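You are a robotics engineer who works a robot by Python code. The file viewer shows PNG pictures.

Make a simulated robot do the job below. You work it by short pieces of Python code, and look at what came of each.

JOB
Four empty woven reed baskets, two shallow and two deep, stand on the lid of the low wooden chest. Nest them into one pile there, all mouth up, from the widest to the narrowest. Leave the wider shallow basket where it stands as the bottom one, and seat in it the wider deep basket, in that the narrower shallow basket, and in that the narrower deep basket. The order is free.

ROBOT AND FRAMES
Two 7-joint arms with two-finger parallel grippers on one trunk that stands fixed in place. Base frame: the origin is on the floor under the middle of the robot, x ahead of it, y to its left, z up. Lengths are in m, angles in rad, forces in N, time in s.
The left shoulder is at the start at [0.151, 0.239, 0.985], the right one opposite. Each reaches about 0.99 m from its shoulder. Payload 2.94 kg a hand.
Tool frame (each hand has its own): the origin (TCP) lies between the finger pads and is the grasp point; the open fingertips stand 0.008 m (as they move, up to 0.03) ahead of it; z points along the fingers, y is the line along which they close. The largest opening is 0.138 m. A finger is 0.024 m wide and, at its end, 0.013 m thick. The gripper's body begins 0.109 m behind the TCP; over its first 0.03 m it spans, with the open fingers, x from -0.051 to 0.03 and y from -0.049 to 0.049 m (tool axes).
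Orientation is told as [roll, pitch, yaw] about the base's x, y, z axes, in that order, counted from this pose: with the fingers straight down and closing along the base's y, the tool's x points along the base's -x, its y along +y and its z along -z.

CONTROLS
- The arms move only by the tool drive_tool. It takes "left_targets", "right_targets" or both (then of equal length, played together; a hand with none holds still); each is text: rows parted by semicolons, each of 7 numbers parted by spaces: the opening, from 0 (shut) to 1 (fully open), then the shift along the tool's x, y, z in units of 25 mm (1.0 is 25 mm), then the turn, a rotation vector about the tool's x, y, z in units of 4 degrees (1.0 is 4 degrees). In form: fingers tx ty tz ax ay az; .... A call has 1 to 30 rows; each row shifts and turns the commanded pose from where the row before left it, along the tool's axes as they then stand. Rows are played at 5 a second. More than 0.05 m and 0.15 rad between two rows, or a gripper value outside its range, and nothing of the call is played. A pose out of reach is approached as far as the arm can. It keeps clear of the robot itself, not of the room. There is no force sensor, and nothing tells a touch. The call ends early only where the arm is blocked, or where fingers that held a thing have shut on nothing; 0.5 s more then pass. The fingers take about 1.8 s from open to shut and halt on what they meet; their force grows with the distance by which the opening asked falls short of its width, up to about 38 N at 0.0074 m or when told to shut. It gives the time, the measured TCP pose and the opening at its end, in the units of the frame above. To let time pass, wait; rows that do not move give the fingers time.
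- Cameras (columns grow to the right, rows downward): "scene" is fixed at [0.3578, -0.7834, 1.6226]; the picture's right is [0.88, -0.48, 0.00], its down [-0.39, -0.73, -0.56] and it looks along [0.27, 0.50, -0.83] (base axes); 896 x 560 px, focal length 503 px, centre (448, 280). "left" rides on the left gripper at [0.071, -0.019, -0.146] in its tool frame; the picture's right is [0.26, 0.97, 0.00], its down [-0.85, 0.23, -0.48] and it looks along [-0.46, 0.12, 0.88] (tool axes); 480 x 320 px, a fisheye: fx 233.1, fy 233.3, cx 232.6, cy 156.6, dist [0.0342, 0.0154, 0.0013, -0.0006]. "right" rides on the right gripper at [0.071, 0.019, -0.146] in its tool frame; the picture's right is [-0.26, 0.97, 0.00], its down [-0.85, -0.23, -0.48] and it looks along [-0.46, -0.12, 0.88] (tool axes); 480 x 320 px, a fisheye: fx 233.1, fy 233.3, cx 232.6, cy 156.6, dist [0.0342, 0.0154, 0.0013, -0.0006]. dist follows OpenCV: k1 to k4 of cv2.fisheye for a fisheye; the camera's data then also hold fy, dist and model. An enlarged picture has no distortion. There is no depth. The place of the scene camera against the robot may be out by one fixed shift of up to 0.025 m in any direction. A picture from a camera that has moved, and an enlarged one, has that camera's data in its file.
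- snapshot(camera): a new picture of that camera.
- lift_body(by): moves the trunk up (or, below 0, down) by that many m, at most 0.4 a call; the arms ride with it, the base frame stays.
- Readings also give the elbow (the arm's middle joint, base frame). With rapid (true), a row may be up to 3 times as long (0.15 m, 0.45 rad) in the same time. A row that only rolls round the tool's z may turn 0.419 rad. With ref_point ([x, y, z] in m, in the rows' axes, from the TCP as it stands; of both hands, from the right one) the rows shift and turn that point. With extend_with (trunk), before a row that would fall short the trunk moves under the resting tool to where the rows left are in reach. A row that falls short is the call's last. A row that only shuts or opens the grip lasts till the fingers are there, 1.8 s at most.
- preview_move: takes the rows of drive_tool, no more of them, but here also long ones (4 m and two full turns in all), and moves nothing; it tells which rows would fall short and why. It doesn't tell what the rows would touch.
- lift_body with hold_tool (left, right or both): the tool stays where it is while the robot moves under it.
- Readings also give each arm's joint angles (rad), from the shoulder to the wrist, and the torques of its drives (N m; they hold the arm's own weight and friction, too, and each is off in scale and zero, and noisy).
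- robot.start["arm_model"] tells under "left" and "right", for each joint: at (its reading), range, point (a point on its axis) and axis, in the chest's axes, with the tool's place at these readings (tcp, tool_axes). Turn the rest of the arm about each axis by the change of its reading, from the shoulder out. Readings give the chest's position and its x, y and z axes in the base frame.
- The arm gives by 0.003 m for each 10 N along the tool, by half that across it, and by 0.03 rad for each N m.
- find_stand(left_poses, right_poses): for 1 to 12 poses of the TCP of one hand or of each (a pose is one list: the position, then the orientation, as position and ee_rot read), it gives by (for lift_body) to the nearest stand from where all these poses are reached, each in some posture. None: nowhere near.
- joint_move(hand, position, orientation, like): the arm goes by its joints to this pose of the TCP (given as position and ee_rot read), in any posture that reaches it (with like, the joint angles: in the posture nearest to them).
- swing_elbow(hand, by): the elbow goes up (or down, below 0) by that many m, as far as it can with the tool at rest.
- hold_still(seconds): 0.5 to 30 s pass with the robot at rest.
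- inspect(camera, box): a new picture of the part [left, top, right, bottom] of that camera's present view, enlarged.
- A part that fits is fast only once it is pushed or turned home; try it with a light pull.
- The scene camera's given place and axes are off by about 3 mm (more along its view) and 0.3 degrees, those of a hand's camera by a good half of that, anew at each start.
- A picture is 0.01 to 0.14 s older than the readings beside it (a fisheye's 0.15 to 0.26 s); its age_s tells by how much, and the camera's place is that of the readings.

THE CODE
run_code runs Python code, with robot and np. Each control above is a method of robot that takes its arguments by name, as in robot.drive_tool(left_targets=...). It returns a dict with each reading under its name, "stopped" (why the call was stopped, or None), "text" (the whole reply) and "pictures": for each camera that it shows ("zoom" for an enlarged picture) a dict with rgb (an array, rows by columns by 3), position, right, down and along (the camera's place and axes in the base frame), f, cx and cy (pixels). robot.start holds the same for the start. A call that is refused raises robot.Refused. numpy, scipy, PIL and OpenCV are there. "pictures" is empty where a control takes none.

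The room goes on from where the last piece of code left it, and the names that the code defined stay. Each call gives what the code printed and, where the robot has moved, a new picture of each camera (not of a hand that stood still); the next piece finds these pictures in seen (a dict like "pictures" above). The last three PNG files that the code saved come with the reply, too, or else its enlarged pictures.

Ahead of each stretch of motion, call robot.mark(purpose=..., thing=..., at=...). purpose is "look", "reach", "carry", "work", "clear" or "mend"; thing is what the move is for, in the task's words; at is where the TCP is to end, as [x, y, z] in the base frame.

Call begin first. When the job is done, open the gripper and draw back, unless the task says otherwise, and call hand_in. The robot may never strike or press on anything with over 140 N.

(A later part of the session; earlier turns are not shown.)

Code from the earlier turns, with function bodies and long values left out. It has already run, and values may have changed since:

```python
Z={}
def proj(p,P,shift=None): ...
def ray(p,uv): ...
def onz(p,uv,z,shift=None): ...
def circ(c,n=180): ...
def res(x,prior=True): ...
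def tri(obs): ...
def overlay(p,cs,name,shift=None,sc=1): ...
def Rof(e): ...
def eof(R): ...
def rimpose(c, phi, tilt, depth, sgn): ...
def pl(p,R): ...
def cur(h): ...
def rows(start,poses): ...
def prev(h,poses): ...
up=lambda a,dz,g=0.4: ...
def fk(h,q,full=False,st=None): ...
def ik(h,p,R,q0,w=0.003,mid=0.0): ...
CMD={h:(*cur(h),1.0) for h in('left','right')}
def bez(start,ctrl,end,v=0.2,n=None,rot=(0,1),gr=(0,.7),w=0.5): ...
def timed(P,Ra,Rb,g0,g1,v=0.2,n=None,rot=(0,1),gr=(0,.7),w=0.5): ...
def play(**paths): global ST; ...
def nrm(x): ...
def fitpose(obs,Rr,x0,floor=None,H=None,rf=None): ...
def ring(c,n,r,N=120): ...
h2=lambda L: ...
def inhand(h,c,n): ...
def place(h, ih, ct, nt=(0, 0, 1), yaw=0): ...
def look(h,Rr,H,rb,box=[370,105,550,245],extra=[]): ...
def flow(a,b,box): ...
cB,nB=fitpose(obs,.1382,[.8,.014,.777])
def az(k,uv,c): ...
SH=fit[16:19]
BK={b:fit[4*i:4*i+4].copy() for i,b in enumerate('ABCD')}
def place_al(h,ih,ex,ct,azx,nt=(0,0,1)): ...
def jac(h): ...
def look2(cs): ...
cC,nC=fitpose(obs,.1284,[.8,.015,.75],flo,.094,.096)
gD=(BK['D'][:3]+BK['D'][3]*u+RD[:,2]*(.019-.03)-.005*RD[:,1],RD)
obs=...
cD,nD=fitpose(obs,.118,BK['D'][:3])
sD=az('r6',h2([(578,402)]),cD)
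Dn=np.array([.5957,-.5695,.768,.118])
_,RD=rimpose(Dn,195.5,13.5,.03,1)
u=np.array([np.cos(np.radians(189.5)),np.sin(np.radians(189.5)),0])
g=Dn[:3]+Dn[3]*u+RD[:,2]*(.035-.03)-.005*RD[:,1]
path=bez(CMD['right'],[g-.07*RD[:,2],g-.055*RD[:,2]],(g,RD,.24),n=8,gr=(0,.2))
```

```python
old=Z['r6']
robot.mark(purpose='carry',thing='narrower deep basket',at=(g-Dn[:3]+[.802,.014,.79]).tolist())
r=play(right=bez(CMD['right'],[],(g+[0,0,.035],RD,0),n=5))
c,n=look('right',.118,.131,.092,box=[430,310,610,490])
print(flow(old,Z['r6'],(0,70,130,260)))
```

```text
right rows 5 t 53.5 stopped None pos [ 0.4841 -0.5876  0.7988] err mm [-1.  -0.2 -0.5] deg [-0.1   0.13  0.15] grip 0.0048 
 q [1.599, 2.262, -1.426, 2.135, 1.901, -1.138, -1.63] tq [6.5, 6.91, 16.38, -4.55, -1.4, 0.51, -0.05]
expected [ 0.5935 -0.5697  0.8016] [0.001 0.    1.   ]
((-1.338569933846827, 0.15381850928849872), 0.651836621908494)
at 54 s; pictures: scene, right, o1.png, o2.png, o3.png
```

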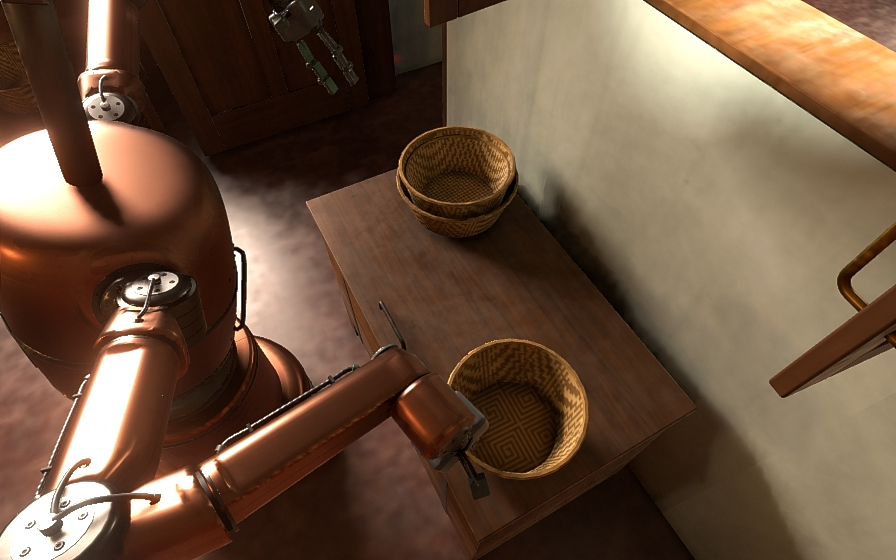

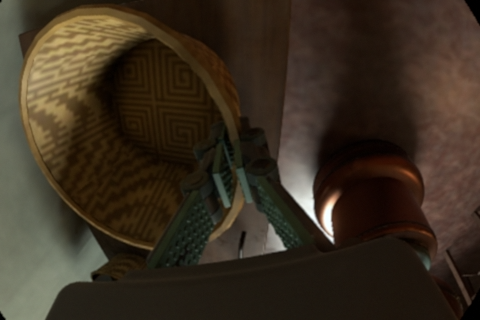

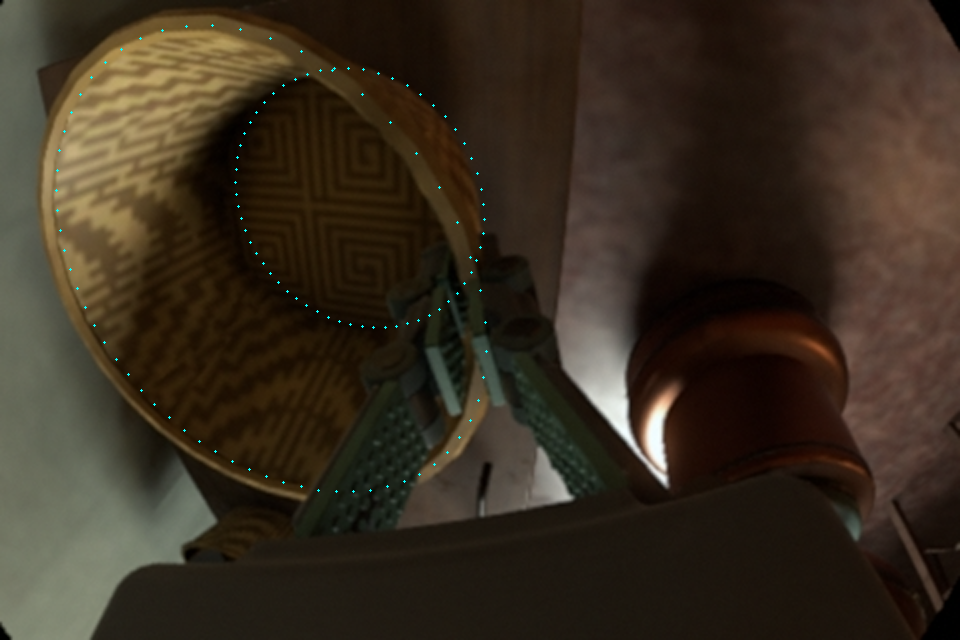

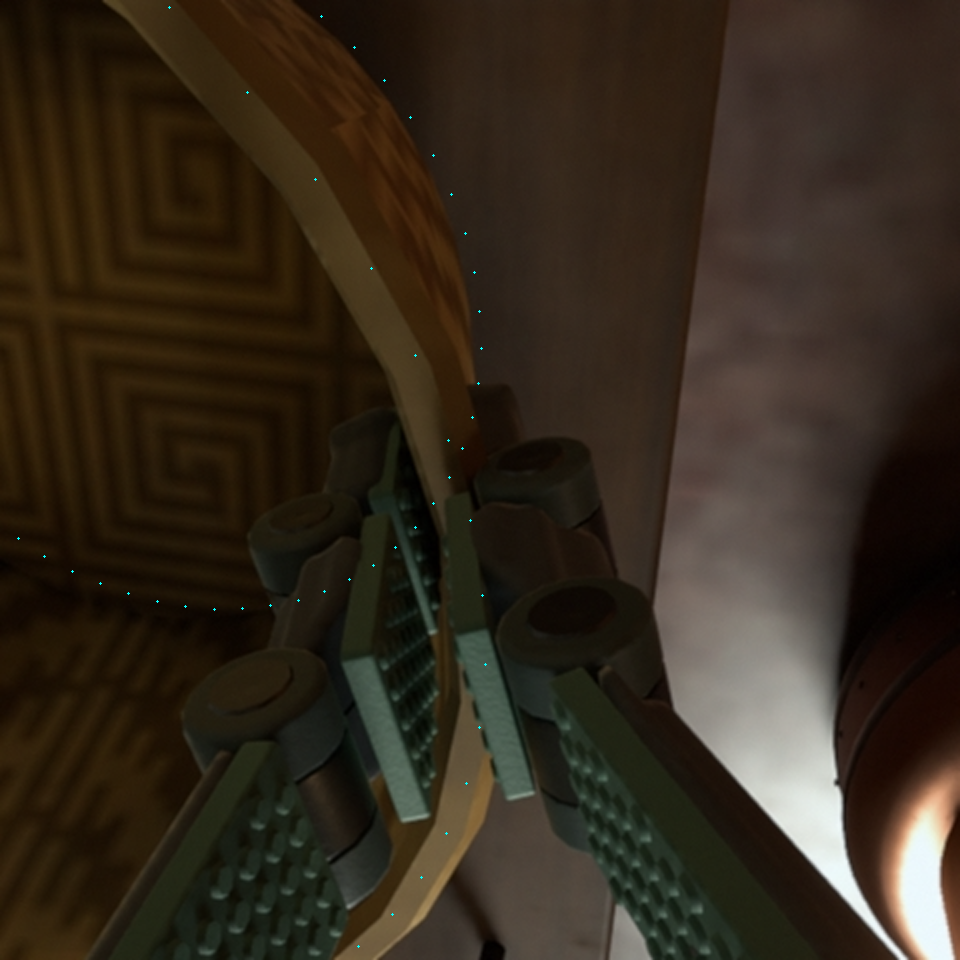

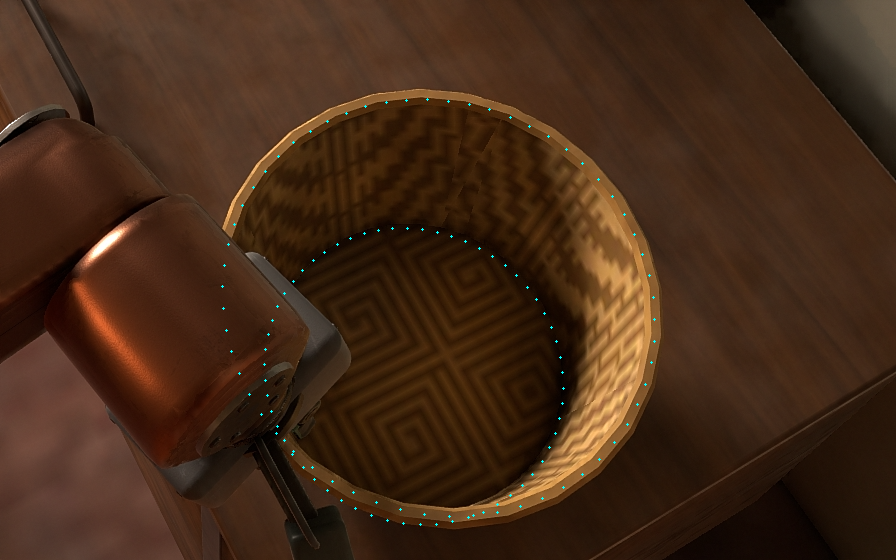

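```python
ih=inhand('right',c+[.0015,0,.002],np.array([0,0,1.]))
t=place('right',ih,[.802,.013,.935],yaw=5);print(t[0],eof(t[1]))
p0=CMD['right'][0]
path=bez(CMD['right'],[p0+[.05,.10,.07],p0+[.12,.28,.19],t[0]+[-.02,-.06,.05]],(*t,0),v=.2,rot=(0,.8))
for q,Q,g_ in path[::2]:
    cc=q+Q@ih[0];nn=Q@ih[1];b=ring(cc-nn*.131,nn,.092);print(cc.round(3),round(b[:,2].min(),3),round(np.hypot(*(b[:,:2]-cB[:2]).T).min(),3))
tx=robot.preview_move(right_targets=rows(CMD['right'][:2],path+[(t[0]-[0,0,.15],t[1],0)]))['text'];print(tx,len(path))
if tx.startswith('every'):
    r=play(right=path)
    c,n=look('right',.118,.131,.092,box=[360,60,560,240],extra=[np.r_[cB,.1385]])
    print(flow(old,Z['r6'],(0,70,130,260)))
```

```text
[ 0.69410751 -0.01426277  0.93071555] [-0.23561945  0.          1.92858882]
[ 0.597 -0.567  0.806] 0.675 0.526
[ 0.606 -0.55   0.818] 0.687 0.507
[ 0.62  -0.516  0.84 ] 0.708 0.471
[ 0.64  -0.47   0.867] 0.736 0.42
[ 0.662 -0.412  0.896] 0.765 0.358
[ 0.686 -0.345  0.924] 0.792 0.287
[ 0.711 -0.274  0.946] 0.814 0.212
[ 0.735 -0.201  0.96 ] 0.829 0.135
[ 0.757 -0.132  0.966] 0.835 0.063
[ 0.776 -0.072  0.964] 0.832 0.001
[ 0.791 -0.025  0.954] 0.823 0.049
[0.8   0.004 0.942] 0.811 0.079
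[0.803 0.013 0.936] 0.805 0.088
every row is in reach 25
right rows 25 t 58.9 stopped None pos [ 0.694  -0.0144  0.9309] err mm [-0.1 -0.1  0.2] deg [ 0.08 -0.05  0.2 ] grip 0.0048 
 q [2.061, 0.848, -1.162, 1.752, 1.707, -1.627, -0.543] tq [26.21, 7.09, 16.63, -3.43, -2.14, 0.35, -0.06]
expected [0.8029 0.0132 0.9361] [-0.003 -0.003  1.   ]
((-1.5671058812608862, 1.6038033604728952), 0.5778445950996729)
at 59 s; pictures: scene, right, o1.png, o2.png, o3.png
```

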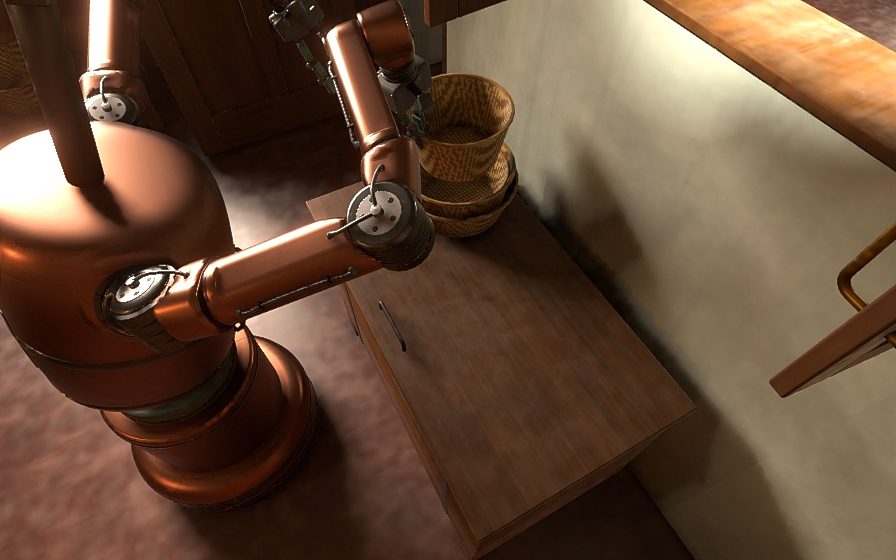

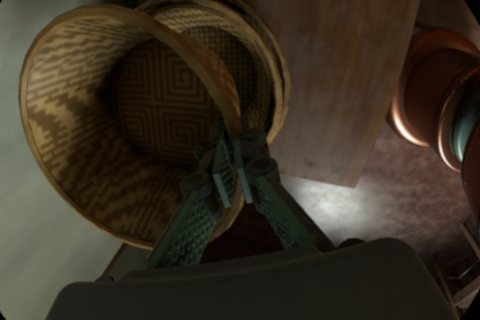

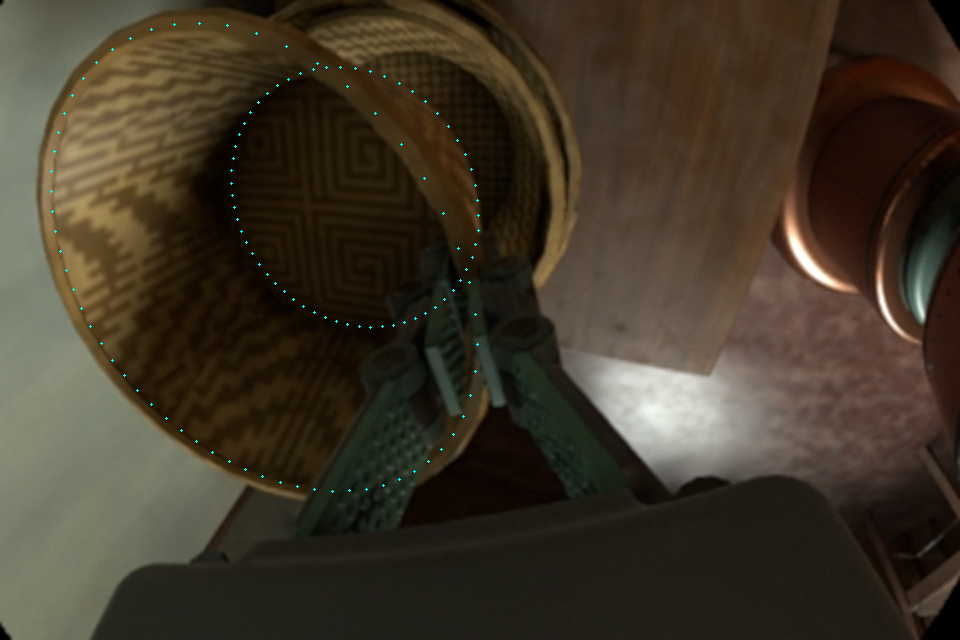

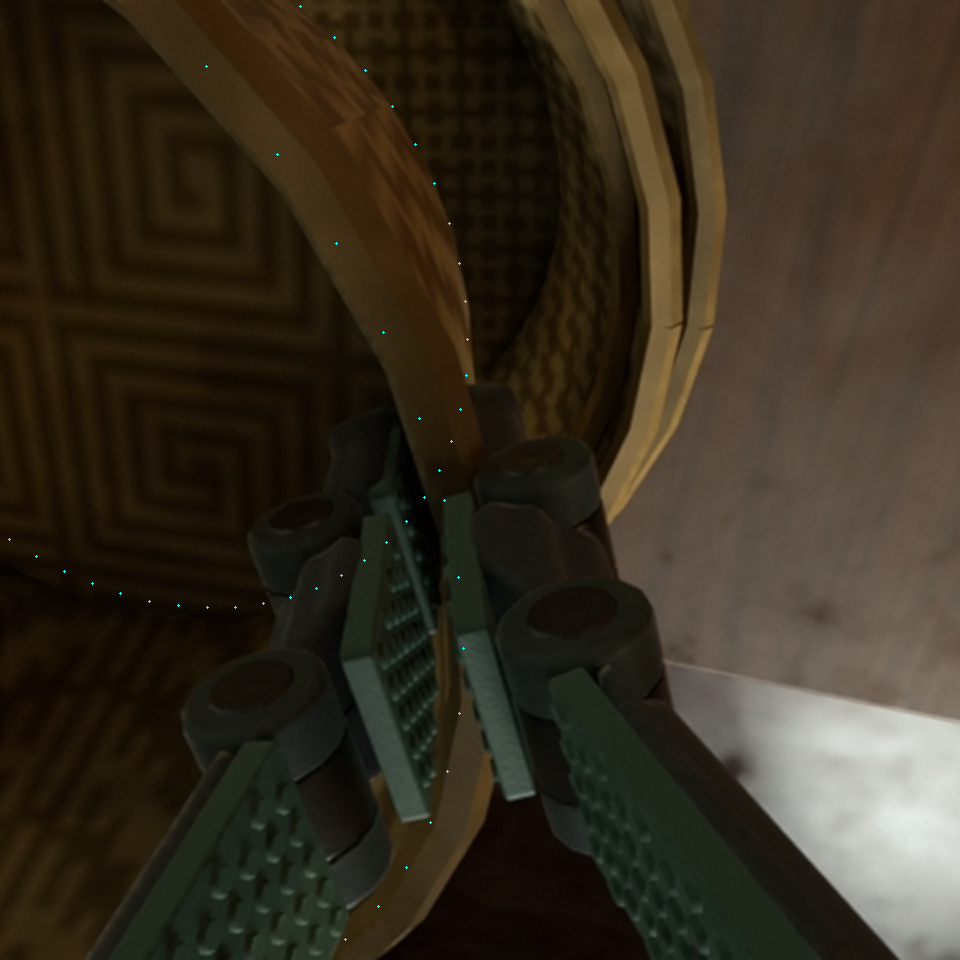

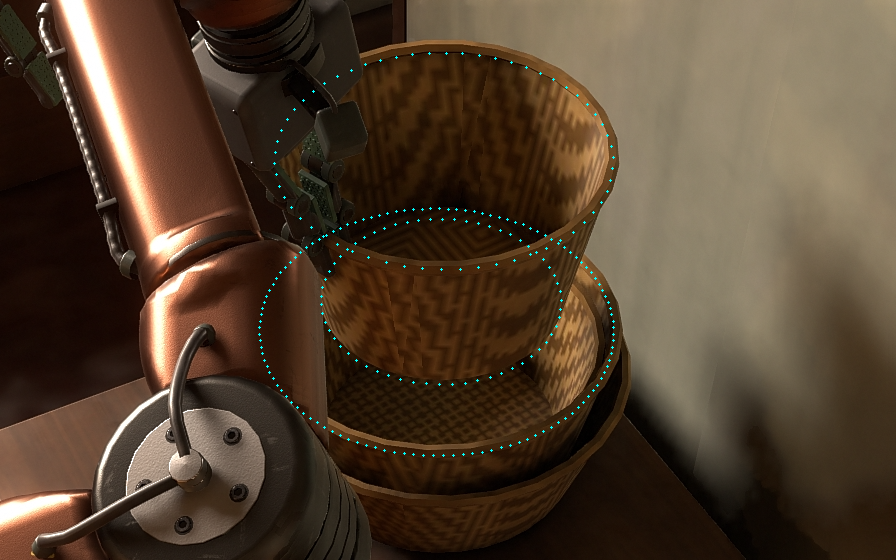

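```python
t=place('right',ih,[.8035,.014,.794])
r=play(right=bez(CMD['right'],[],(*t,0),n=12))
c,n=look('right',.118,.131,.092,box=[370,105,550,245],extra=[np.r_[cB,.1385]])
Z['l7']=robot.inspect(camera='left',box=[90,0,230,130])['pictures']['zoom']
overlay(Z['l7'],[ring(c,n,.118,60),np.r_[cB,.1385]],'o1.png',None,2)
```

```text
right rows 12 t 61.6 stopped None pos [ 0.6947 -0.0137  0.7923] err mm [-0.  -0.3  3.3] deg [ 0.23 -0.12 -0.03] grip 0.0048 
 q [1.862, 0.833, -1.286, 1.878, 1.494, -1.452, -0.464] tq [24.18, 6.21, 15.33, -1.32, -1.93, 0.82, 0.02]
expected [0.8037 0.0134 0.7973] [-0.001 -0.003  1.   ]
at 62 s; pictures: scene, right, o2.png, o3.png, o1.png
```

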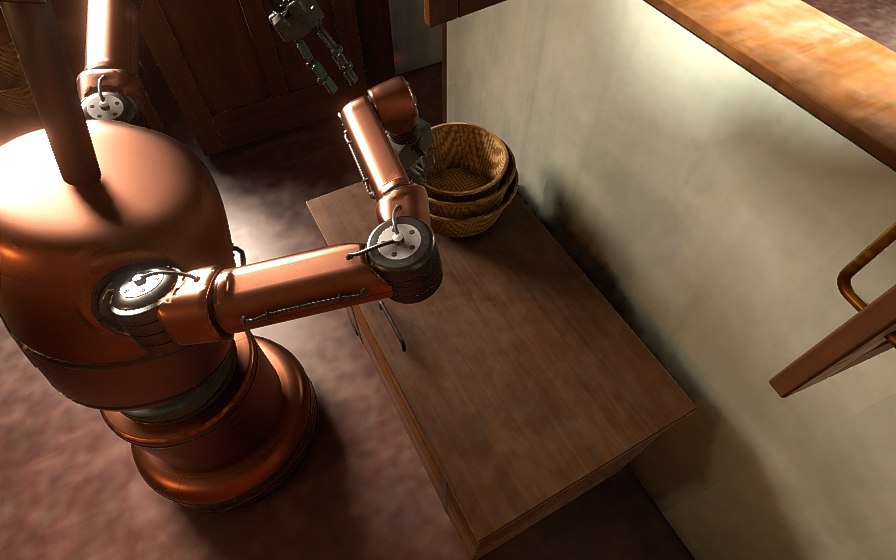

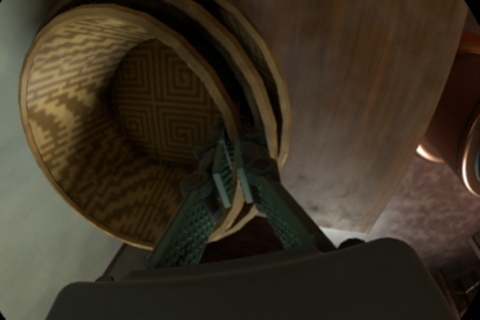

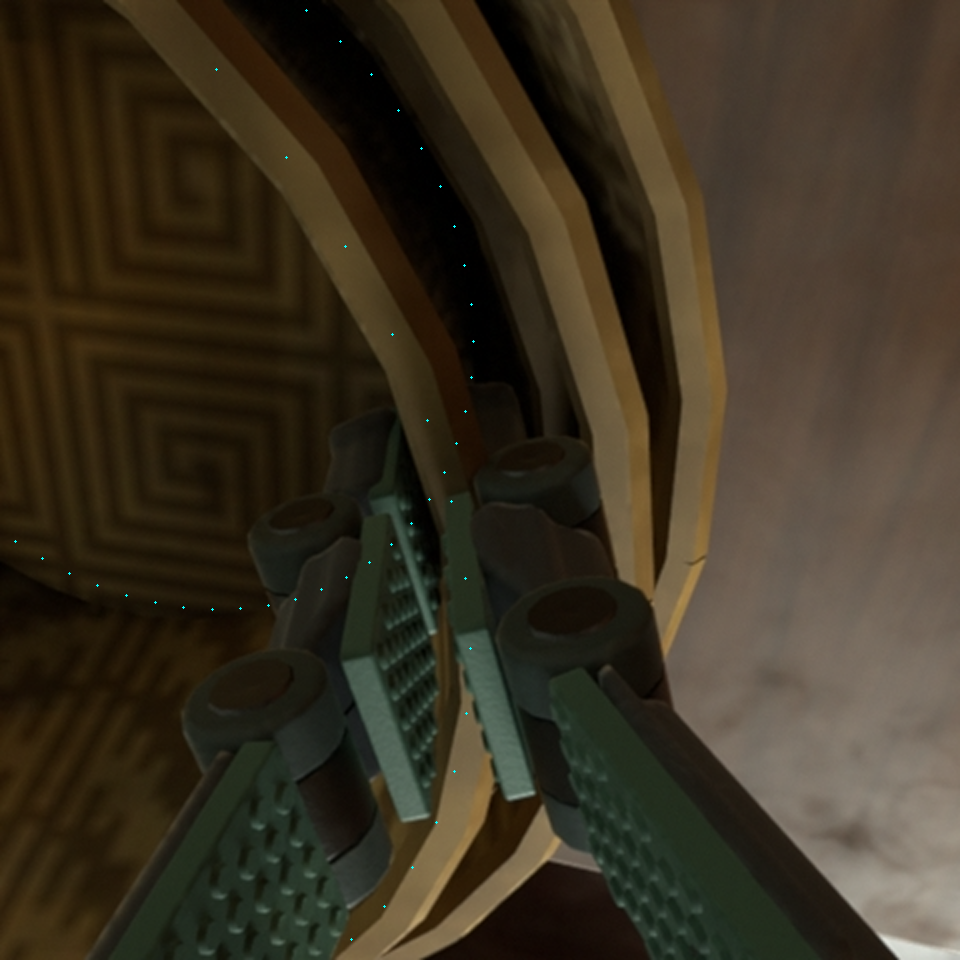

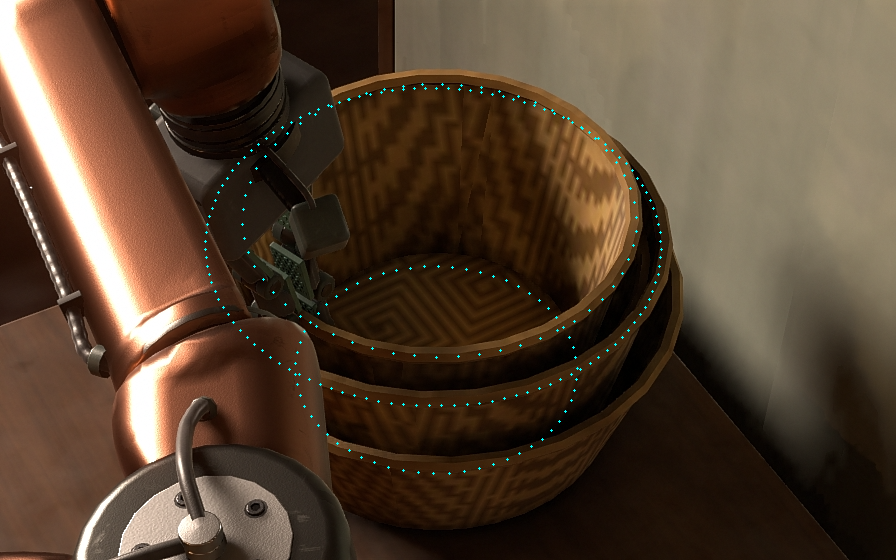

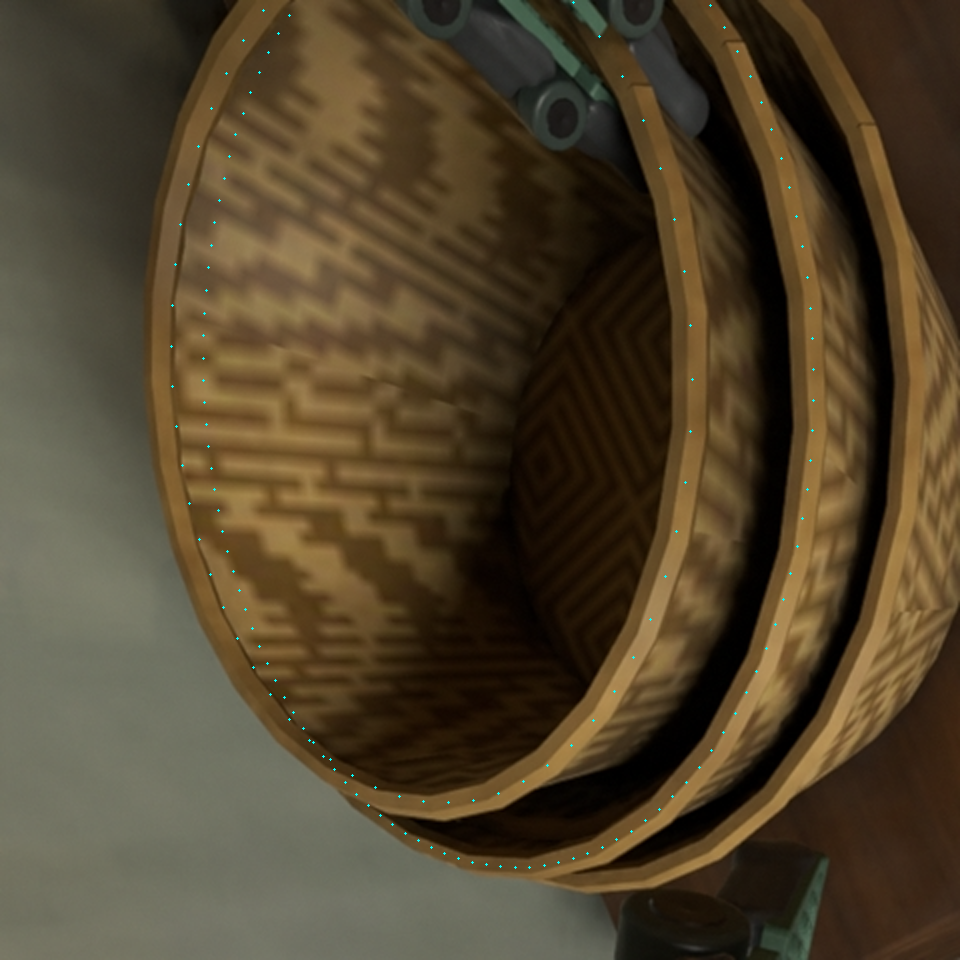

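```python
p0,Rr,_=CMD['right'];p1=p0+[0,0,.004]-.004*Rr[:,1];p2=p1-.07*Rr[:,2]+.003*Rr[:,1]
robot.mark(purpose='clear',thing='narrower deep basket',at=p2.tolist())
r=play(right=[(p1,Rr,.10),(p1,Rr,.10)]+bez((p1,Rr,.1),[],(p2,Rr,.1),n=8))
look2([ring(cB,nB,.1385,48)])
```

```text
right rows 10 t 64.1 stopped None pos [ 0.6812 -0.0179  0.861 ] err mm [ 0.7  0.7 -0.4] deg [ 0.23 -0.12 -0.03] grip 0.0142 
 q [1.962, 0.874, -1.222, 1.888, 1.616, -1.534, -0.468] tq [25.7, 6.81, 16.89, -2.75, -1.65, 0.1, -0.02]
at 64 s; pictures: scene, right, o1.png, o2.png, o3.png
```

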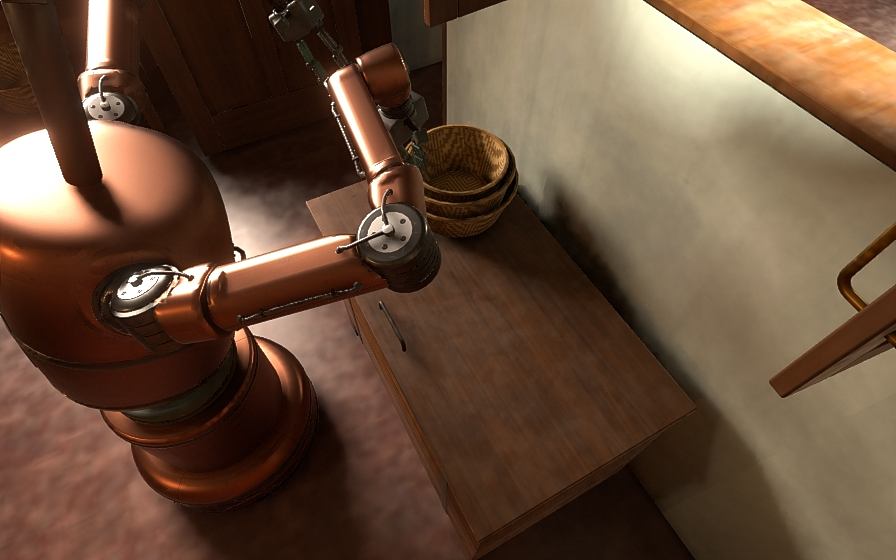

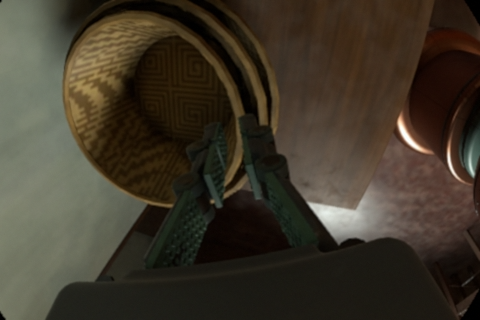

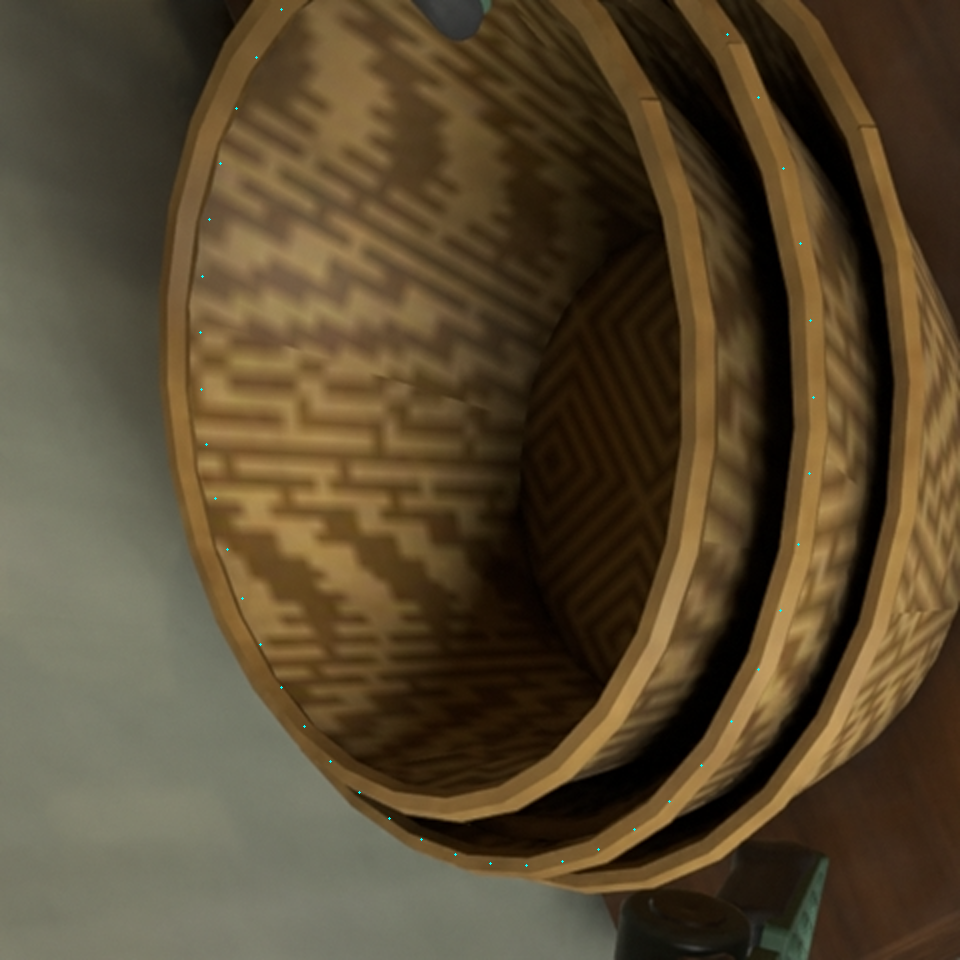

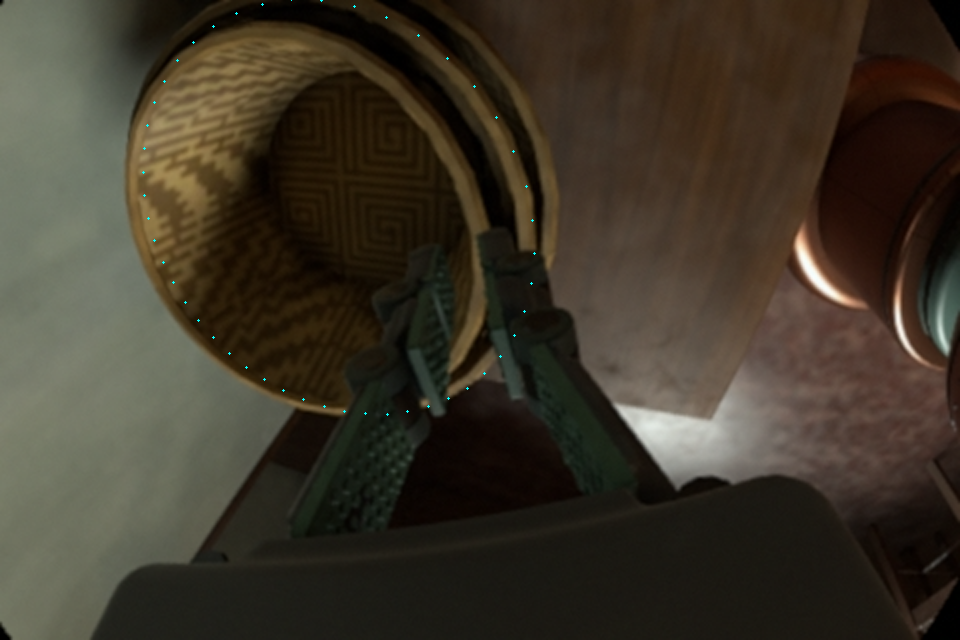

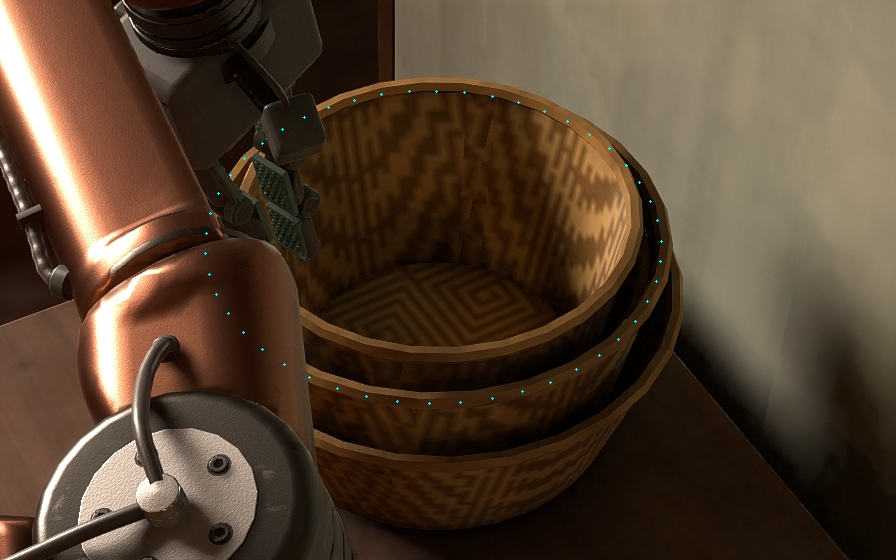

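```python
obs={'s5':[(325,104),(370,88),(430,83),(490,88),(550,108),(600,144),(629,187),(636,232),(620,277),(580,316),(520,343),(450,353),(385,347),(330,331)],
'l7':h2([(265,20),(220,95),(192,190),(178,290),(177,400),(194,510),(228,615),(280,708),(345,773),(410,802),(470,806),(545,775),(610,710),(660,620),(692,500),(698,400),(694,290),(675,190),(648,98),(600,20)]),
'r5':h2([(190,52),(155,92),(136,150),(138,220),(160,285),(205,345),(260,386),(320,408),(260,31),(320,42),(380,73),(430,125),(465,185),(477,230),(468,330)])}
cD2,nD2=fitpose(obs,.118,[.802,.014,.795])
print('steps',cB[2]-BK['A'][2],cC[2]-cB[2],cD2[2]-cC[2],'base heights',cB[2]-BK['B'][2],cC[2]-BK['C'][2],cD2[2]-BK['D'][2])
```

```text
centre [0.8042 0.0159 0.7964] tilt 0.3 toward -140.0 rms 2.07 mean 0.76
steps 0.04205512735295547 -0.019278106344952528 0.03887115632878624 base heights 0.007395594462829114 0.019414390465489206 0.02700255484037961
at 64 s; pictures: none, as the robot has not moved
```

```python
p0,Rr,_=CMD['right'];pe=np.array([.57,-.23,.94])
robot.mark(purpose='clear',thing='pile of baskets',at=pe.tolist())
r=play(right=bez(CMD['right'],[p0+[-.03,-.03,.06]],(pe,Rr,1.0),n=11,gr=(.2,1)))
Z['sF']=robot.inspect(camera='scene',box=[380,112,535,245])['pictures']['zoom']
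overlay(Z['sF'],[ring(BK['A'][:3],np.array([0,0,1.]),.1494,48)],'o3.png',SH,1)
```

```text
right rows 11 t 66.7 stopped None pos [ 0.5711 -0.2291  0.9406] err mm [1.1 0.9 0.6] deg [-0.07  0.19  0.19] grip 0.138 
 q [1.937, 1.517, -1.011, 2.269, 1.944, -1.607, -0.667] tq [16.53, 4.53, 13.37, -5.66, -1.58, 0.15, 0.0]
at 67 s; pictures: scene, right, o3.png
```

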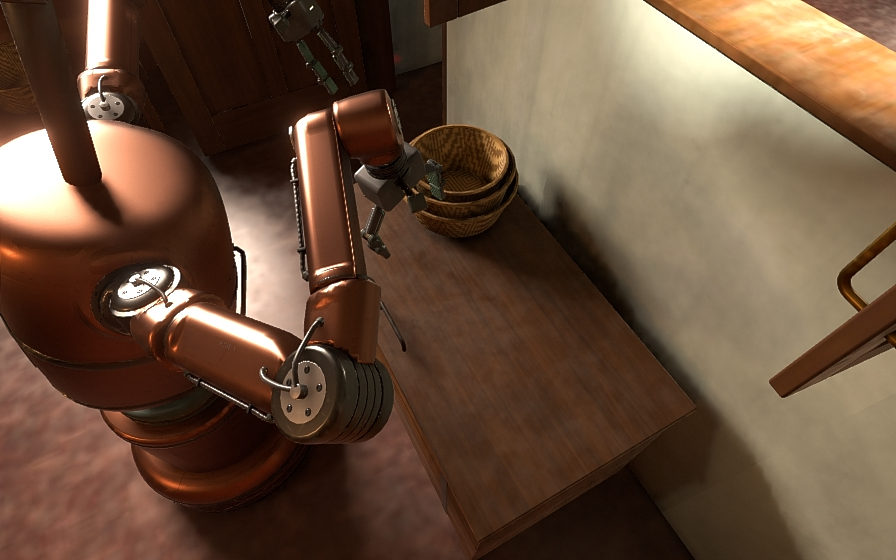

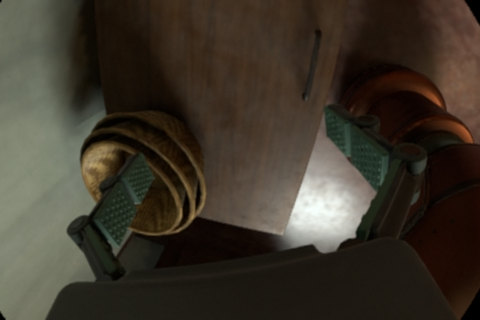

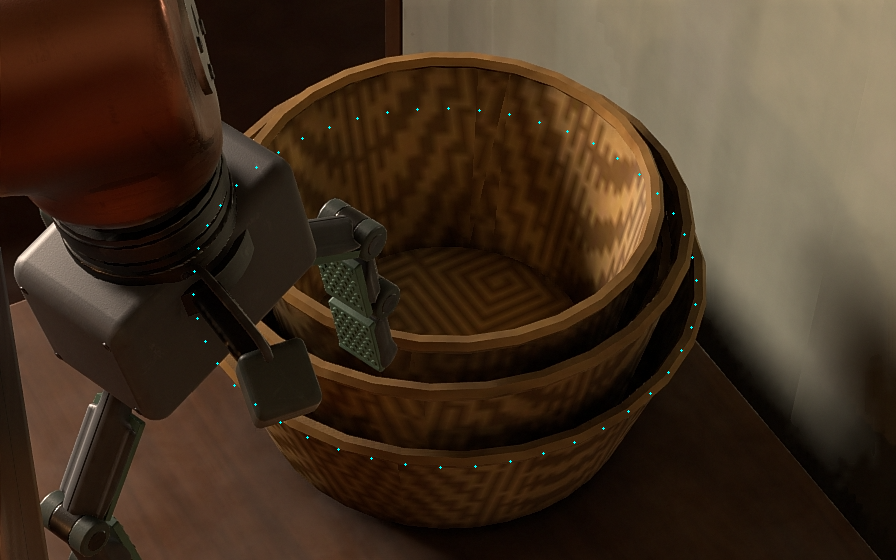

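Request:
hand_in()

```text
Handed in.
```

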